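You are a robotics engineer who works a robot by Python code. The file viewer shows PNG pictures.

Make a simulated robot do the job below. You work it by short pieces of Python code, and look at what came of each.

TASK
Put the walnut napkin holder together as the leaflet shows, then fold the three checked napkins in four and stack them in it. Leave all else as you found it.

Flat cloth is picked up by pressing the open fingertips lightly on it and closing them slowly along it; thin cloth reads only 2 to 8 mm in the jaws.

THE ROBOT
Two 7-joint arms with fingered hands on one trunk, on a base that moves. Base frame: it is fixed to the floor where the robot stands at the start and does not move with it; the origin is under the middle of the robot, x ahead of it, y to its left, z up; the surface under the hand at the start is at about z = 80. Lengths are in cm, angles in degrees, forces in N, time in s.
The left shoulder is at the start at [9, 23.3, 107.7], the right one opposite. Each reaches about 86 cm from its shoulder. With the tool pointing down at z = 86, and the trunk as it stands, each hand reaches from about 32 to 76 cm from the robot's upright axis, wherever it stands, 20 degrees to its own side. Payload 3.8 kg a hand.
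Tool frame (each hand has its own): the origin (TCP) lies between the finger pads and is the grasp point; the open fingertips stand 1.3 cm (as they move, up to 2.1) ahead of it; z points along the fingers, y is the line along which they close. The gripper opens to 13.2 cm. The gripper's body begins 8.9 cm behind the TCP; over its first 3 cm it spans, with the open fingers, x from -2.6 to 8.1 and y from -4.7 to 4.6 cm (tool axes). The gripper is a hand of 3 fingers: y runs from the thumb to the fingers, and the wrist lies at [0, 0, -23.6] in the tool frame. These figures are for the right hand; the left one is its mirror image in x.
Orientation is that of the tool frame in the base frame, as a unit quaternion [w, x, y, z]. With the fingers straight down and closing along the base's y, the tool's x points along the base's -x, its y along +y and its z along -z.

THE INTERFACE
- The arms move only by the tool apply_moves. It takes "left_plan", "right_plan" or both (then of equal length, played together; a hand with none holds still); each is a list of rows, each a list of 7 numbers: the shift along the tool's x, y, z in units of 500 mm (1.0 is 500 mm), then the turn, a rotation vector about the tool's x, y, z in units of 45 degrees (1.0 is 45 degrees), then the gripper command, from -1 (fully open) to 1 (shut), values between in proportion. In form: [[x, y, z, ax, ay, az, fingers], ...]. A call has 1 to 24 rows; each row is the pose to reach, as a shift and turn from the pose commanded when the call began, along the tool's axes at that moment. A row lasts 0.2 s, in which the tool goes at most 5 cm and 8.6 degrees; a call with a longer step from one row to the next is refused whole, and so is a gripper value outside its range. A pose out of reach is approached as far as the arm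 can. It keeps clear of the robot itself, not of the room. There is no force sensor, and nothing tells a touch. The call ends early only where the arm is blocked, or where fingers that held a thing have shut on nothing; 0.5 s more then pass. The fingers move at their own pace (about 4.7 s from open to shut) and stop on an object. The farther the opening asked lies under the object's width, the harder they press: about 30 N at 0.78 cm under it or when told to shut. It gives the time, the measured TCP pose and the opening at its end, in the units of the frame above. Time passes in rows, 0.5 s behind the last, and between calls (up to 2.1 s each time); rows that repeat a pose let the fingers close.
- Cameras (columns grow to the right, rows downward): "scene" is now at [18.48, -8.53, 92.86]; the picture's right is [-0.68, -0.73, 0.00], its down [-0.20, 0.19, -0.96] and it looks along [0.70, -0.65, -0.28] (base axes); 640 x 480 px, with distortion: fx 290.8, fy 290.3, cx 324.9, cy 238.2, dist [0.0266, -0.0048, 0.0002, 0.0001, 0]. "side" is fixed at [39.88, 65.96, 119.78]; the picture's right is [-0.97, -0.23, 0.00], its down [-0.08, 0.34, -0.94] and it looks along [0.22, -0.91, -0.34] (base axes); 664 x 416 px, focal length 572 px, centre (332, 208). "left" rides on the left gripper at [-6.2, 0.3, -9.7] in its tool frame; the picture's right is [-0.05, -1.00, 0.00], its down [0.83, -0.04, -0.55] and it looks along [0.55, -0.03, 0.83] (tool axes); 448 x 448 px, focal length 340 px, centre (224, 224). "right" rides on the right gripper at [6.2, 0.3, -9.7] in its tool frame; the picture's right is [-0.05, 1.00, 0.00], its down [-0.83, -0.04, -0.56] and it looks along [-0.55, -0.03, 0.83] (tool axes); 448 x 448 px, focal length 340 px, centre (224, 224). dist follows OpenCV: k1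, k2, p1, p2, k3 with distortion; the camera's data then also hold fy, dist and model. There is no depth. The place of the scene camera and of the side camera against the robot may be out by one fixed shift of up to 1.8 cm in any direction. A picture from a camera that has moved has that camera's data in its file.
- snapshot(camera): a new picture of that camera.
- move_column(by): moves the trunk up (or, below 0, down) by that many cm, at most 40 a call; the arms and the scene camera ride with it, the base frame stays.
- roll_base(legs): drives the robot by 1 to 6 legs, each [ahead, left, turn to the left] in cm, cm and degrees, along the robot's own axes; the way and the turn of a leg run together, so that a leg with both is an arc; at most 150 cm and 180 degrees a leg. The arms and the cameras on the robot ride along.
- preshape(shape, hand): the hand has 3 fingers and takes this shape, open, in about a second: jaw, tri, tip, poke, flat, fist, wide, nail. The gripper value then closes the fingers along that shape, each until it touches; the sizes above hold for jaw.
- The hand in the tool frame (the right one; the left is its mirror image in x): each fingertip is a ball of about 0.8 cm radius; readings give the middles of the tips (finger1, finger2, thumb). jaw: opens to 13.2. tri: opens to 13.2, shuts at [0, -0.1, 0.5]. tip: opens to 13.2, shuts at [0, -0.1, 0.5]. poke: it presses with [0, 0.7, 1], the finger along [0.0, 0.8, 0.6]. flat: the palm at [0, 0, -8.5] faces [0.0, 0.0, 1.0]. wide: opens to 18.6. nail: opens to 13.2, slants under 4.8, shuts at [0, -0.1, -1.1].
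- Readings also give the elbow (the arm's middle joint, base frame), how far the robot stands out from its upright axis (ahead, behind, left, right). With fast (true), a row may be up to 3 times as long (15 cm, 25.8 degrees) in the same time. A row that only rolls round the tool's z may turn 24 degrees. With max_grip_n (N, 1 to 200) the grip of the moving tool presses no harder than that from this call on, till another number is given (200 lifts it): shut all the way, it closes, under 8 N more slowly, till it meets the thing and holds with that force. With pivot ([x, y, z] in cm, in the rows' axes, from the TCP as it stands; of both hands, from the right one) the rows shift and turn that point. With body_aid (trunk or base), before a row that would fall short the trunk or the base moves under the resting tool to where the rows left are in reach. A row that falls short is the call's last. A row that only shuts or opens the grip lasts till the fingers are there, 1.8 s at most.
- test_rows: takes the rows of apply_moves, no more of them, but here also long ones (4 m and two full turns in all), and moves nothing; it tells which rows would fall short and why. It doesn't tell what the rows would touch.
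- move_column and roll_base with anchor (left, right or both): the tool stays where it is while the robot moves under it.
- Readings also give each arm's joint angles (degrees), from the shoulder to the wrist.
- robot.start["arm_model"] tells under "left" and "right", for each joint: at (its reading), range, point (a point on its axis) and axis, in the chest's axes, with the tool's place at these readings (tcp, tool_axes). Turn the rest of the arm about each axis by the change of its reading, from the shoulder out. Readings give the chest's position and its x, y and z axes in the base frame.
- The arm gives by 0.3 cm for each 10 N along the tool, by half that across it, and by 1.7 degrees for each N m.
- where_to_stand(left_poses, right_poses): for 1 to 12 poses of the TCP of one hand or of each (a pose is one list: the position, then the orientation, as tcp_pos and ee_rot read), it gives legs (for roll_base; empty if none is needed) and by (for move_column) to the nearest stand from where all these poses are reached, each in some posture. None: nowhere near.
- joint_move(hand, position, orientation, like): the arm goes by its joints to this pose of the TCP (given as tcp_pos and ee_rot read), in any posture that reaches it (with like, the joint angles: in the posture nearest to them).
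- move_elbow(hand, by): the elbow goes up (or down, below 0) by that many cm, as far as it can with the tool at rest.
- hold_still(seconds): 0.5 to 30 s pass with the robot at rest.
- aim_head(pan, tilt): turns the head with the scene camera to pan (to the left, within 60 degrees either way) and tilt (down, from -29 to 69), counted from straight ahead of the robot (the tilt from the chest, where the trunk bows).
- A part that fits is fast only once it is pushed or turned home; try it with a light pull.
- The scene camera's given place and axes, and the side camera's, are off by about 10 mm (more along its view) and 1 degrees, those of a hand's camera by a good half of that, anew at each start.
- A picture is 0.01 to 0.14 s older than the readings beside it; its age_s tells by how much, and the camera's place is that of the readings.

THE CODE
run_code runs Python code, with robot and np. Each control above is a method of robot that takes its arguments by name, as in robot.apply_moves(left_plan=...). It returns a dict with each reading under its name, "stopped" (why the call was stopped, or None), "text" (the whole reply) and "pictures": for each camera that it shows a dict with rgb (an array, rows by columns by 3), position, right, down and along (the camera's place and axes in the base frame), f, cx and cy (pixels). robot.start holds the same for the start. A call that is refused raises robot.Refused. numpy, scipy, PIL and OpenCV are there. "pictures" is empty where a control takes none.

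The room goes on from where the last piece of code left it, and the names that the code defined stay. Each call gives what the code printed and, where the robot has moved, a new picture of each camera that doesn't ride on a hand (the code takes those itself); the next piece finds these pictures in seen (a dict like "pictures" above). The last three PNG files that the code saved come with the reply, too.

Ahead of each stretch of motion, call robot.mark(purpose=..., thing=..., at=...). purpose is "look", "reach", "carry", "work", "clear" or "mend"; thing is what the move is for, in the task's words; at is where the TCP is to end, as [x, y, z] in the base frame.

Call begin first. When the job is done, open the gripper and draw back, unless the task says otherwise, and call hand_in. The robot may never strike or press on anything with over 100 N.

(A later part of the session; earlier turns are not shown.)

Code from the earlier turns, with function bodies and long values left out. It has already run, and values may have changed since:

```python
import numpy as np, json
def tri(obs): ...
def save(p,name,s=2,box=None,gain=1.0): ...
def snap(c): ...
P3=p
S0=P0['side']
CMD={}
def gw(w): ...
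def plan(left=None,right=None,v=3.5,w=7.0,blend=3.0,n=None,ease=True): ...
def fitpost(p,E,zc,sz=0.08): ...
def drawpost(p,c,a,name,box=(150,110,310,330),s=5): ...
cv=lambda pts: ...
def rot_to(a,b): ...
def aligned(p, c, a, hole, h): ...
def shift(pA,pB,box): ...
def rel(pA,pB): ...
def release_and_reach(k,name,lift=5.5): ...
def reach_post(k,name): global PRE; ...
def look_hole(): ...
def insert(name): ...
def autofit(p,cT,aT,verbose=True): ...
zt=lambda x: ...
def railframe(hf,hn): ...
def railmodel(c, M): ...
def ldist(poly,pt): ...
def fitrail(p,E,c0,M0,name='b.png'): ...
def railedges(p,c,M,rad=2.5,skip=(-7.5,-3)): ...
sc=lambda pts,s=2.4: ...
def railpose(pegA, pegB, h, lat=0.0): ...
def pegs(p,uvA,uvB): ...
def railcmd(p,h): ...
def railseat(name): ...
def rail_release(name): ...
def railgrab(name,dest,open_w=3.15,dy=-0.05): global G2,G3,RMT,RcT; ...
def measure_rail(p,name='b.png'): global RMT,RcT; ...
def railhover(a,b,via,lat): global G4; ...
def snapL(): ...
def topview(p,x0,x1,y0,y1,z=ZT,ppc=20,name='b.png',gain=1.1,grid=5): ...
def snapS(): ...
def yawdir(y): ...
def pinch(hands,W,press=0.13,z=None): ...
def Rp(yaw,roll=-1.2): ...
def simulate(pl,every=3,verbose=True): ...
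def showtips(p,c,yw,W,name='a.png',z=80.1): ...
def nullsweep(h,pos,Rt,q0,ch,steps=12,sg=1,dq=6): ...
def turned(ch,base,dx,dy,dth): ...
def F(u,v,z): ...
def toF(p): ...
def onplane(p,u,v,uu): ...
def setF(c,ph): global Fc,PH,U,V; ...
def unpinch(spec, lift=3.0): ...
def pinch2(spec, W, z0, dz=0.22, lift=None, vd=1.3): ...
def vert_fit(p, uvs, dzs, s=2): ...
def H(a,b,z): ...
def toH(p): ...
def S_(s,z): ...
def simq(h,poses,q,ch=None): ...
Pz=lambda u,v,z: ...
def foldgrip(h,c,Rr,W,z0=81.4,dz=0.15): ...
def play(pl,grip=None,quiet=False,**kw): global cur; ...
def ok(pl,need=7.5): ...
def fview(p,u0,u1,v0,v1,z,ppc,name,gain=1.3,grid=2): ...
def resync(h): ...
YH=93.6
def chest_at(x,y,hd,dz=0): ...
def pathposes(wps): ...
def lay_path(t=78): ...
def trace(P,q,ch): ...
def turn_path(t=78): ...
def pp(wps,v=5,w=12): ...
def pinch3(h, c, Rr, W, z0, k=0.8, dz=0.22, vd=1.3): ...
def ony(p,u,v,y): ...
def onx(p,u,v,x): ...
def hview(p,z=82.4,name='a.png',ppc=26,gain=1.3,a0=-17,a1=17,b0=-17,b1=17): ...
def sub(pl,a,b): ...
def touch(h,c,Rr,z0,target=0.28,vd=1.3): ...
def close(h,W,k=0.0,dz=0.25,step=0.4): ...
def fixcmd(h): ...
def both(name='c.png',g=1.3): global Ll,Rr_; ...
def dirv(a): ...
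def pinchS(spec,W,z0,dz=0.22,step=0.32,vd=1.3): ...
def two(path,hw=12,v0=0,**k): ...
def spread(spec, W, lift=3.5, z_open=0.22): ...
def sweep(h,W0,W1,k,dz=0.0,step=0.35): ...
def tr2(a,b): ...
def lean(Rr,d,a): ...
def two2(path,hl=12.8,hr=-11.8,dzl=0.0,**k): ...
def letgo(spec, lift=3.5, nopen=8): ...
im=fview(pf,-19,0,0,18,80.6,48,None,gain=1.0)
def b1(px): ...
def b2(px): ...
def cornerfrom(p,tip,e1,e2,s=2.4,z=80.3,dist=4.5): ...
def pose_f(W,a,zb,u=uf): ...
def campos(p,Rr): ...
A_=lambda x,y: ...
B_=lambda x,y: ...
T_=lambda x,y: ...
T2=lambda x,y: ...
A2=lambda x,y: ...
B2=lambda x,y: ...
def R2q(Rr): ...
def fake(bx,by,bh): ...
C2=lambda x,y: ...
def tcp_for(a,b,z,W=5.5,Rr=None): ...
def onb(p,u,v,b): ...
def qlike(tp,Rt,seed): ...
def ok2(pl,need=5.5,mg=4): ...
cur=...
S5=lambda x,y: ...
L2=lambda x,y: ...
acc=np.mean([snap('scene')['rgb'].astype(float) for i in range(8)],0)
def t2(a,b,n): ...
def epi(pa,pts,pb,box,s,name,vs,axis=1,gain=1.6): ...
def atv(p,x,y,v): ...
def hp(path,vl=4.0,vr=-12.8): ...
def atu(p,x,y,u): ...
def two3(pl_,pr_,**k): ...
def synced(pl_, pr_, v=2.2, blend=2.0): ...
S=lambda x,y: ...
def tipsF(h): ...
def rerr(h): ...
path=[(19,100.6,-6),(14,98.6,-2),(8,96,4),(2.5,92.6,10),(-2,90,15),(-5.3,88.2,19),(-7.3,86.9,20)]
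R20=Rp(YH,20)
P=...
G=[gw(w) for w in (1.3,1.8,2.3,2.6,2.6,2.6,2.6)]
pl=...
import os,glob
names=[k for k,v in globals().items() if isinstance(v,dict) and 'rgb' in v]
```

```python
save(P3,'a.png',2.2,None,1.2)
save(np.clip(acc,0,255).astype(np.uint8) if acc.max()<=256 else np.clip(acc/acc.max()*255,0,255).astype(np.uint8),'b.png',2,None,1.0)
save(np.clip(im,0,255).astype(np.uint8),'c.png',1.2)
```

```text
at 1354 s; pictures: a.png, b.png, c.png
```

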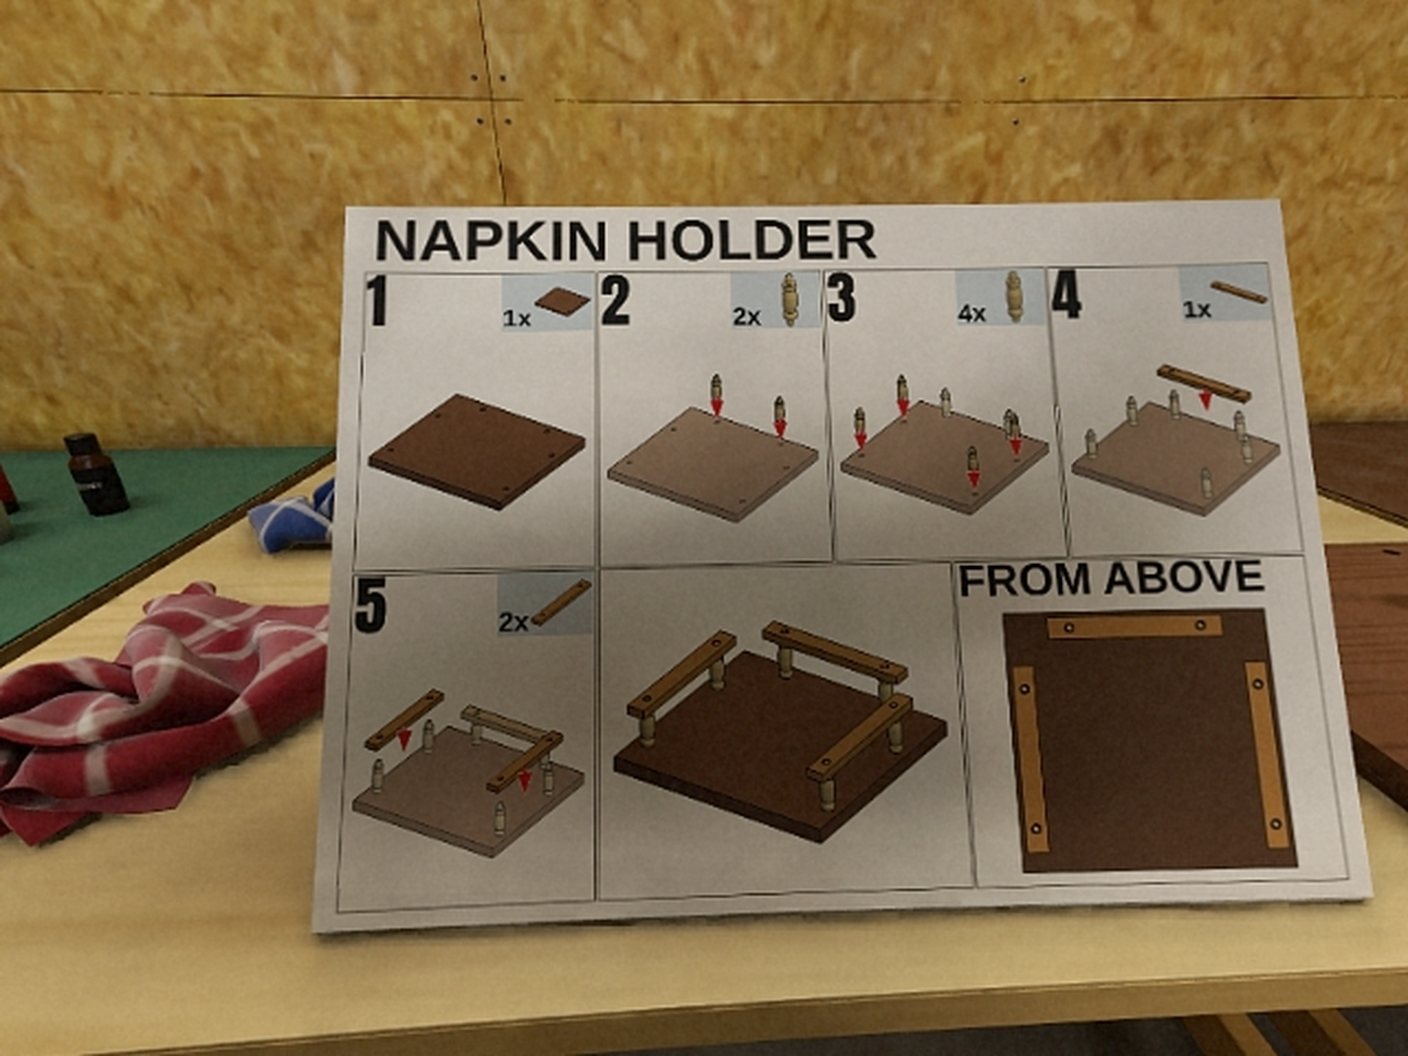

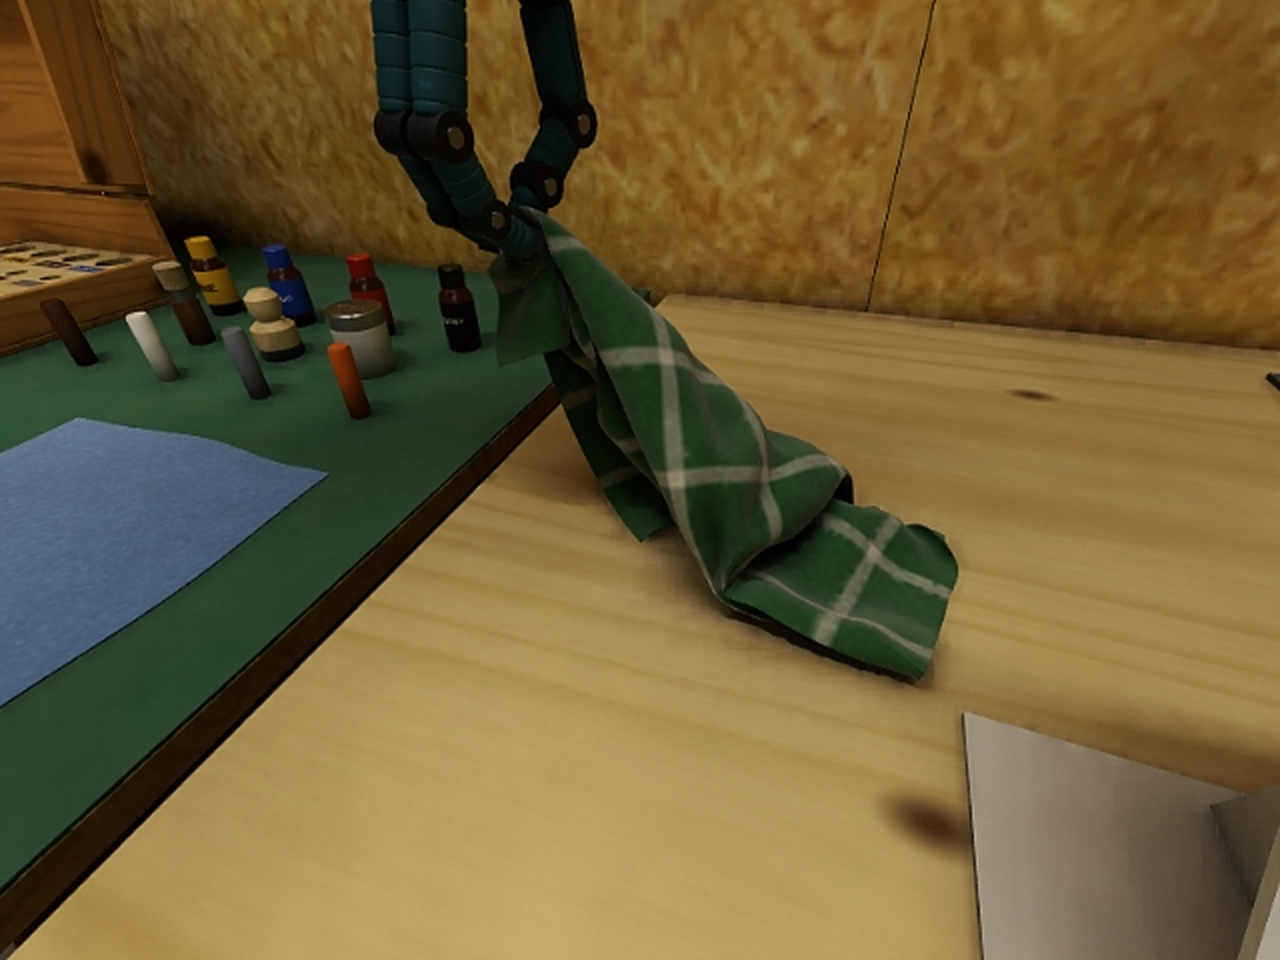

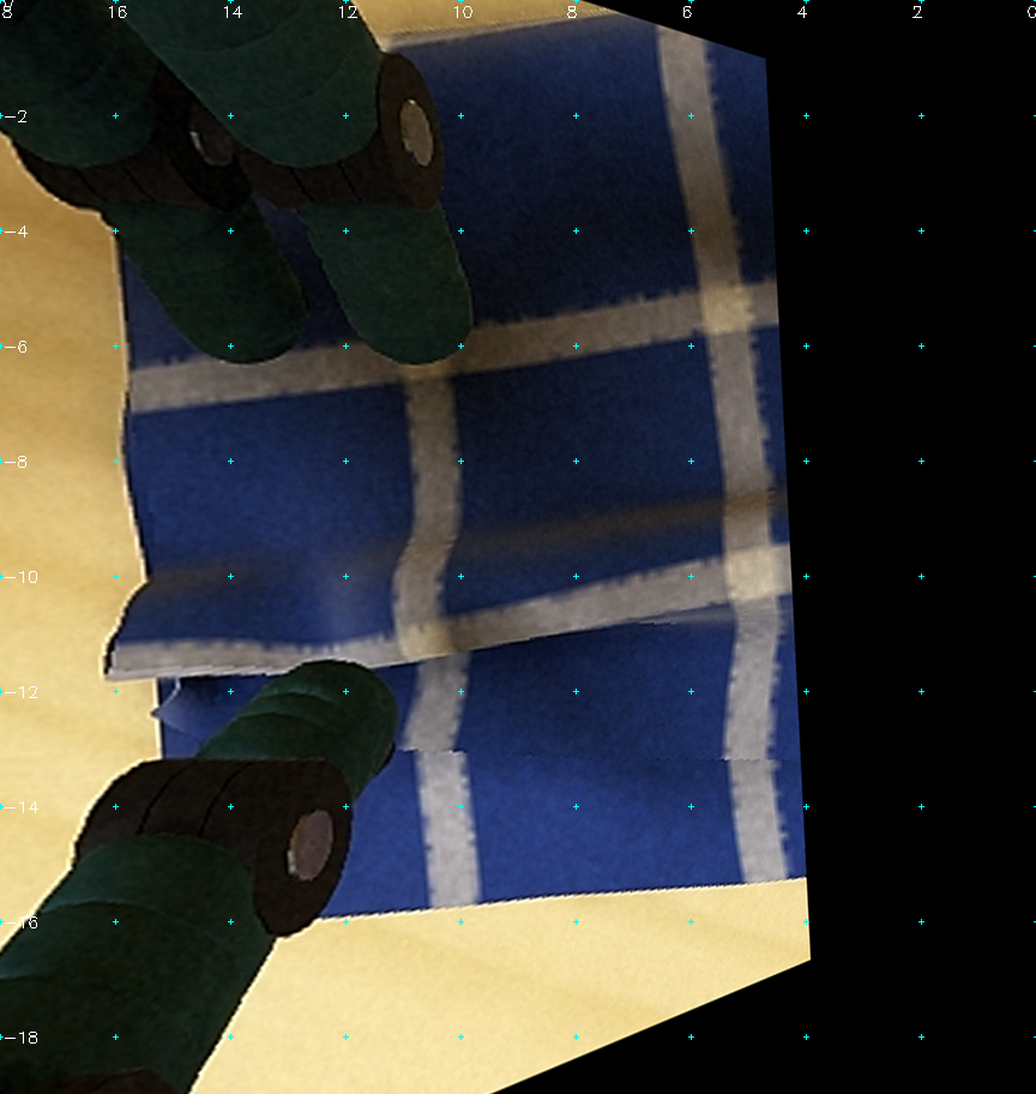

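```python
pS=snap('side'); pr=snap('right')
Sd=lambda x,y:(400+x/7,120+y/7)
for nm,a,b in [('L2 corner',(328,235),(357,333)),('cross 1',(550,350),(625,352)),('cross 2',(712,285),(800,328)),('gusset',(808,240),(852,280)),('left loop',(538,602),(497,358)),('rail hole near',(283,617),(243,326)),('rail hole far',(167,193),(250,186)),('side rail hole',(476,722),(515,407))]:
    X,e=tri([(pr,a[0]/2.4,a[1]/2.4),(pS,*Sd(*b))]); print(nm,toH(X),e)
save(pr,'a.png',4,(115,15,400,270),1.6)
```

```text
L2 corner [ 9.1 -5.4 86.9] [0.52, 0.52]
cross 1 [ 2.1 -1.6 87.7] [0.88, 0.88]
cross 2 [-2.9 -3.5 87.9] [0.88, 0.88]
gusset [-4.8 -5.  89. ] [0.45, 0.45]
left loop [ 4.6  6.8 89.7] [0.81, 0.81]
rail hole near [12.4  6.6 90.4] [0.37, 0.37]
rail hole far [12.2 -7.5 90.7] [0.27, 0.27]
side rail hole [ 5.9 12.4 90.2] [0.6, 0.6]
at 1354 s; pictures: a.png
```

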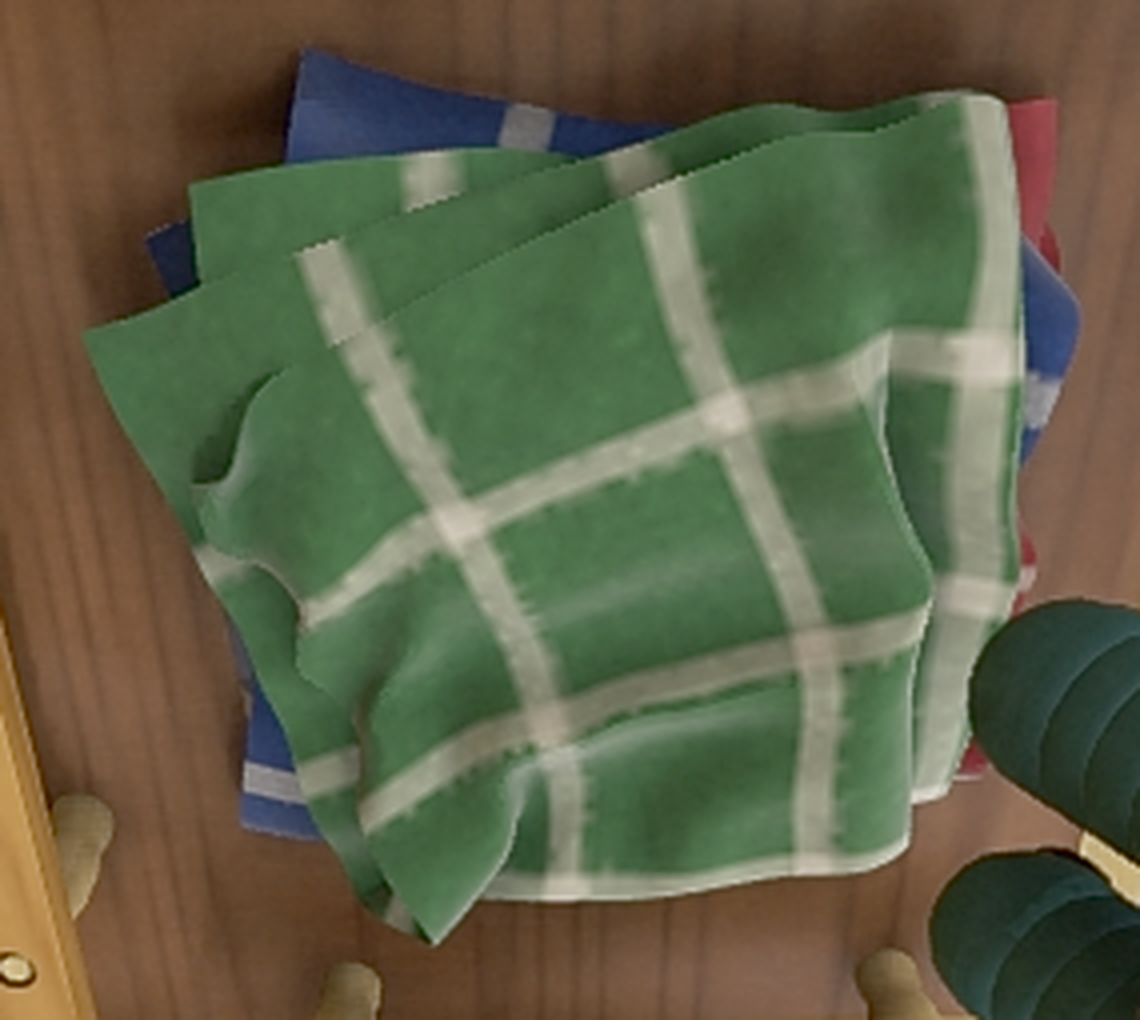

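```python
pl=plan(right=[(H(-2,-14,110),Rp(YH,0))],left=[(CMD['left'][0],CMD['left'][1])],v=2.5,n=9)
if ok2(pl,need=7):
    robot.mark(purpose='clear',thing='napkin holder',at=list(H(-2,-14,110)))
    play(pl,{'right':-1.0,'left':-1.0})
    robot.hold_still(seconds=2)
    pr=snap('right'); save(pr,'a.png',2.4,None,1.6); pS=snap('side'); save(pS,'b.png',2,None,1.4)
    save(S0,'c.png',2,None,1.4)
```

```text
left end q [ 91.  66. -67. 120. -79.  93. -68.] elbow [ 13.  66. 126.] wrist [ 29.  41. 128.] min clear [46.1 32.7 26.1] margin 22 ik err 0.0
right end q [ 77.  98. -80.   9. -77. 101. -62.] elbow [ 19. -33. 127.] wrist [ 32. -60. 134.] min clear [23.8 24.8 28.3] margin 7 ik err 0.39
NOT OK: right hand would fall short: row 9 (row 9: the arm is stretched; short by 0.7 cm and 0.0 degrees; no clear posture reaches the last pose from here; it does with the base 0.0 cm ahead and -10.0 to the left; it does with the tool turned by [-10.0, -11.0, 0.0] degrees about the base axes; with body_aid the robot looks for a place from which the rows are in reach)
left fingertips at the last pose, as now bent (base frame): [[32.4, 43.6, 103.6], [30.6, 45.1, 103.6], [27.2, 39.2, 103.6]]
right fingertips at the last pose, as now bent (base frame): [[27.3, -61.6, 109.3], [27.0, -59.2, 109.4], [37.7, -59.8, 109.5]]
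at 1354 s; pictures: scene, side
```

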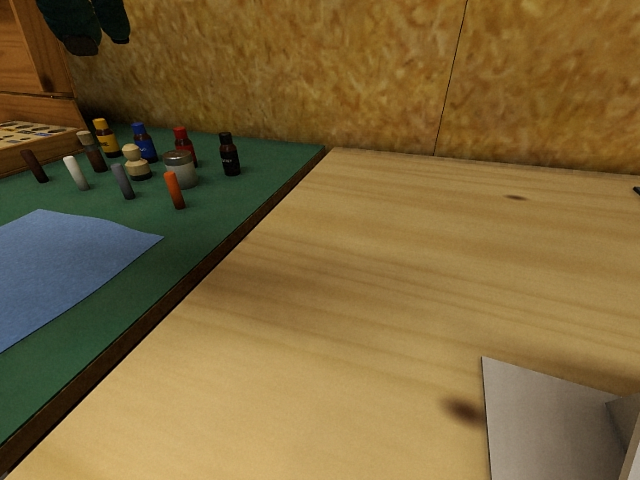

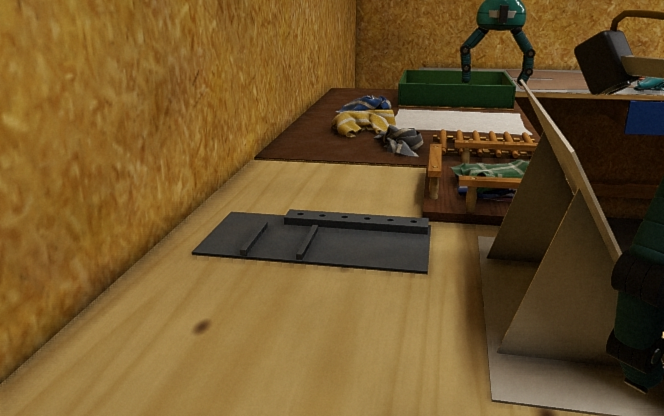

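```python
pl=plan(right=[(H(-3,-5,110),lean(Rp(YH,0),-86,20))],left=[(CMD['left'][0],CMD['left'][1])],v=2.5,n=9)
if ok2(pl,need=7):
    robot.mark(purpose='clear',thing='napkin holder',at=list(H(-3,-5,110)))
    play(pl,{'right':-1.0,'left':-1.0})
    robot.hold_still(seconds=2)
    pr=snap('right'); save(pr,'a.png',2.4,None,1.6); pS=snap('side'); save(pS,'b.png',2,None,1.4)
    save(S0,'c.png',2,None,1.4)
```

```text
left end q [ 91.  66. -67. 120. -79.  93. -68.] elbow [ 13.  66. 126.] wrist [ 29.  41. 128.] min clear [46.1 32.7 26.1] margin 22 ik err 0.0
right end q [ 40. 136. -64.  91. -68.  67. -15.] elbow [  3. -32. 139.] wrist [ 30. -43. 132.] min clear [29.7 29.9 26.7] margin 11 ik err 0.01
t=1356.6 left at [ 29.38  41.81 104.01] err [0.   0.06 0.01] ang 0.91 w 13.15 q [91.5, 66.4, -66.5, 121.0, -79.3, 92.5, -67.7] elb [12.51, 66.4, 125.89]
t=1356.6 right at [ 30.78 -51.14 109.95] err [-0.04  0.04 -0.05] ang 0.55 w 13.2 q [42.1, 136.6, -65.4, 91.9, -69.1, 67.0, -15.1] elb [3.0, -31.81, 138.41]
at 1359 s; pictures: scene, side, a.png, b.png, c.png
```

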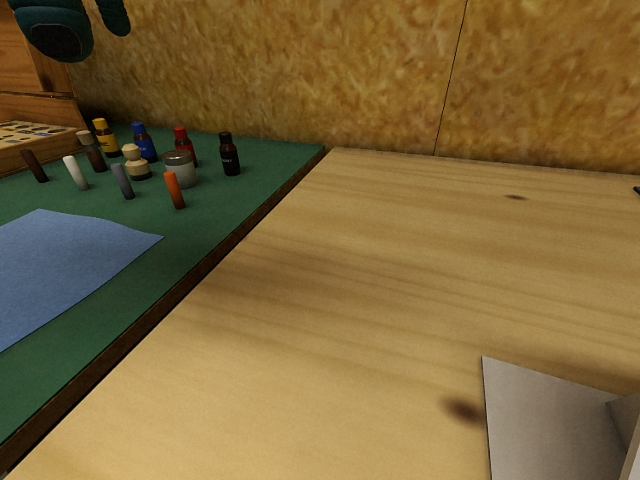

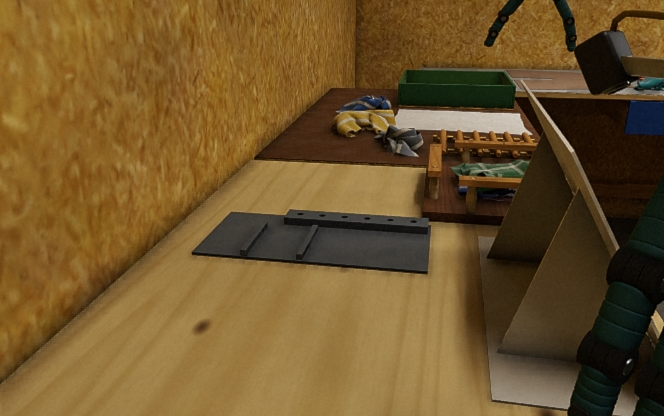

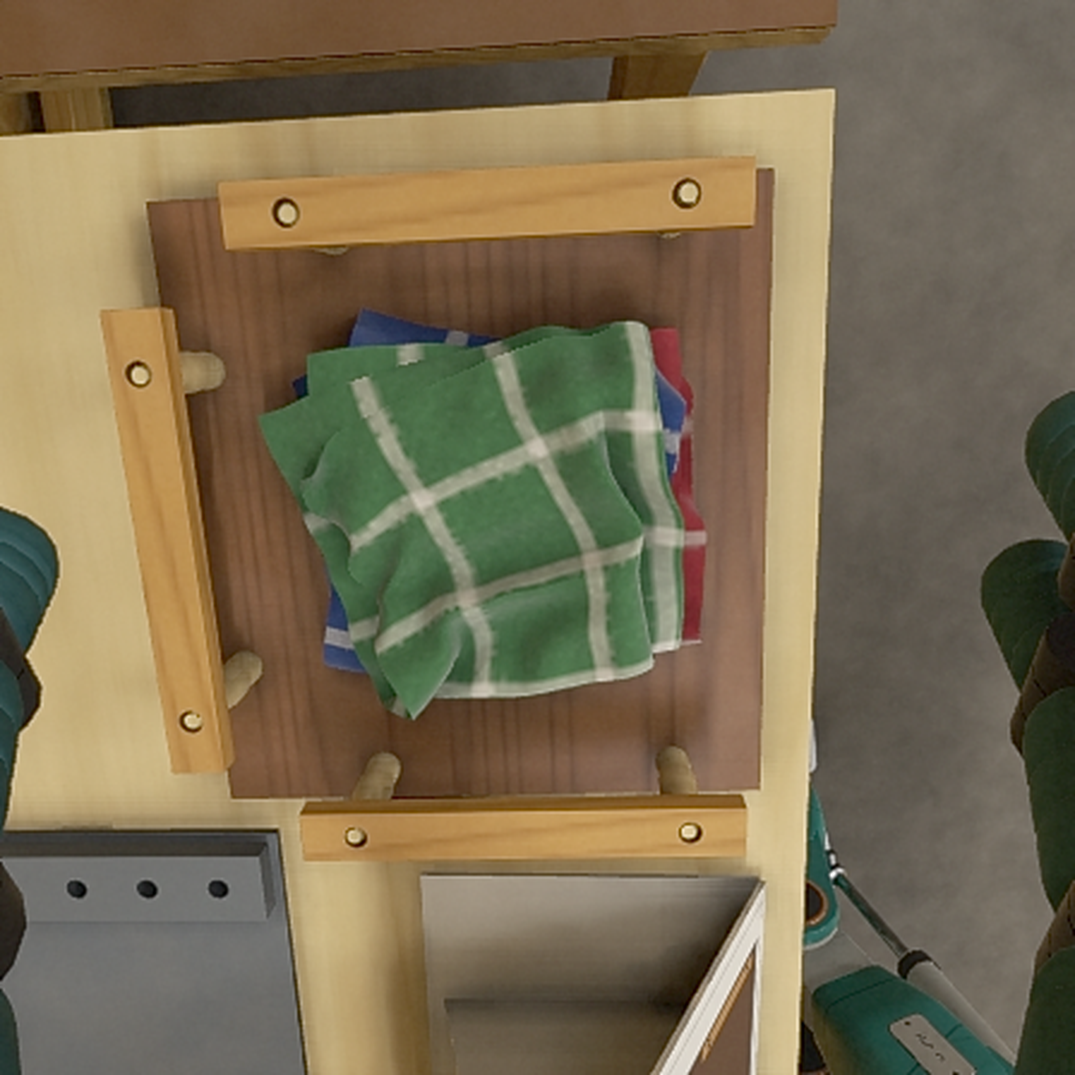

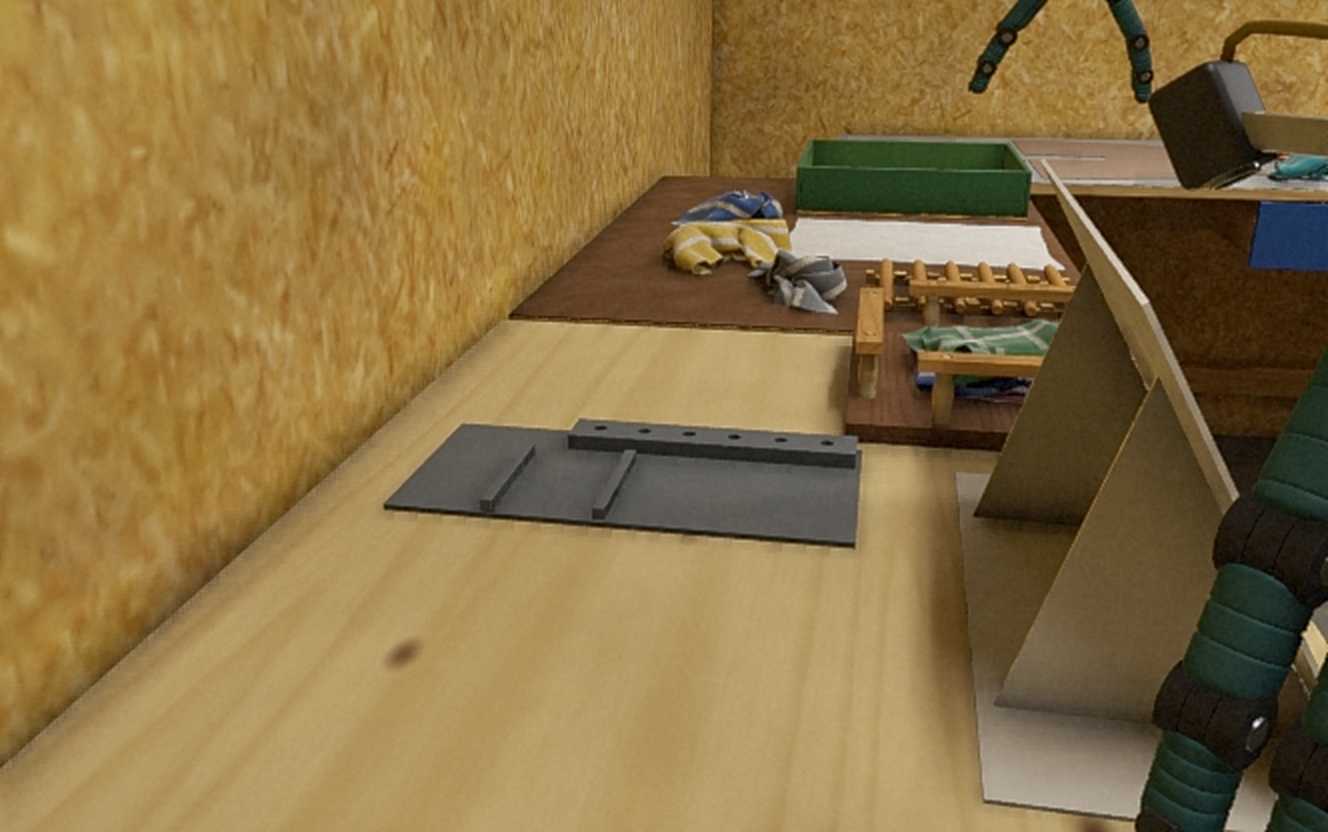

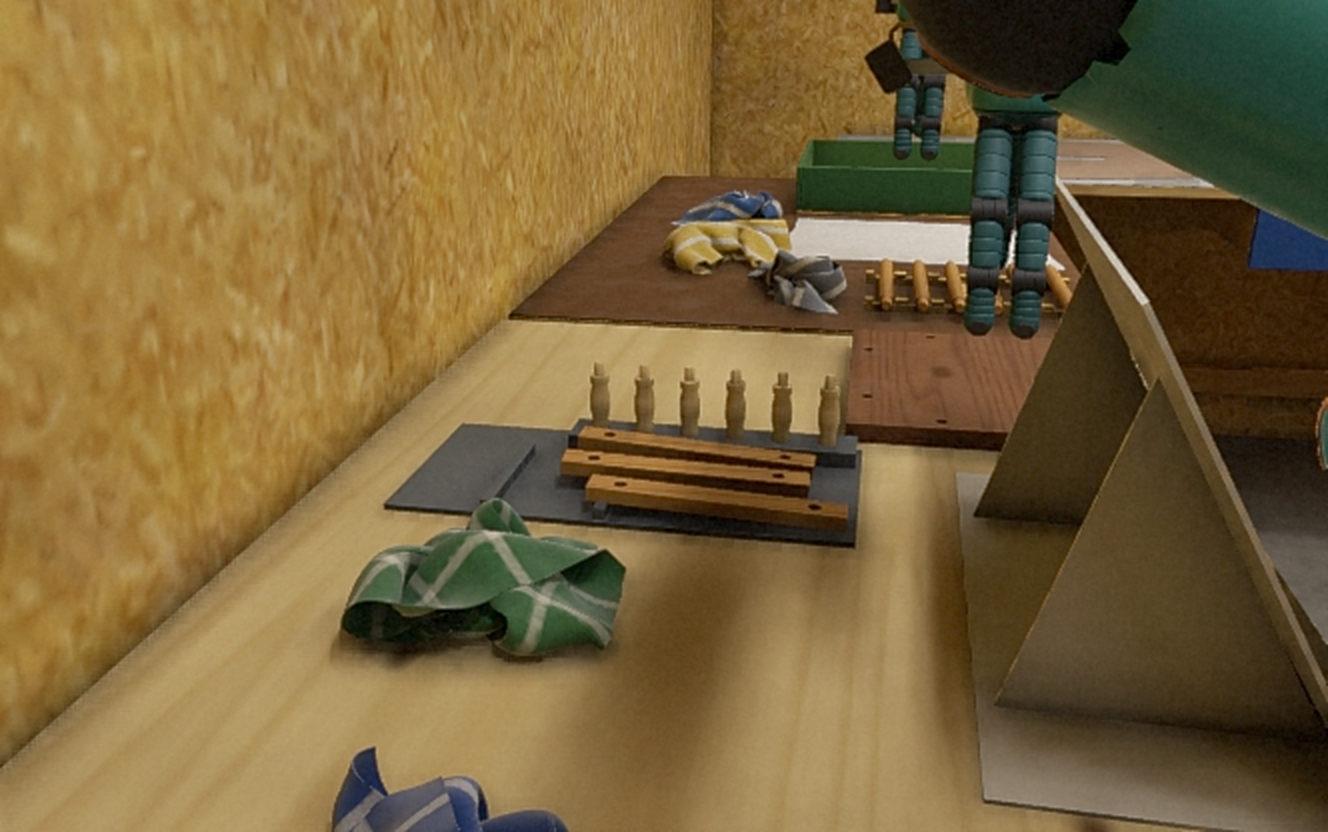

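Request:
hand_in()

```text
Handed in.
```

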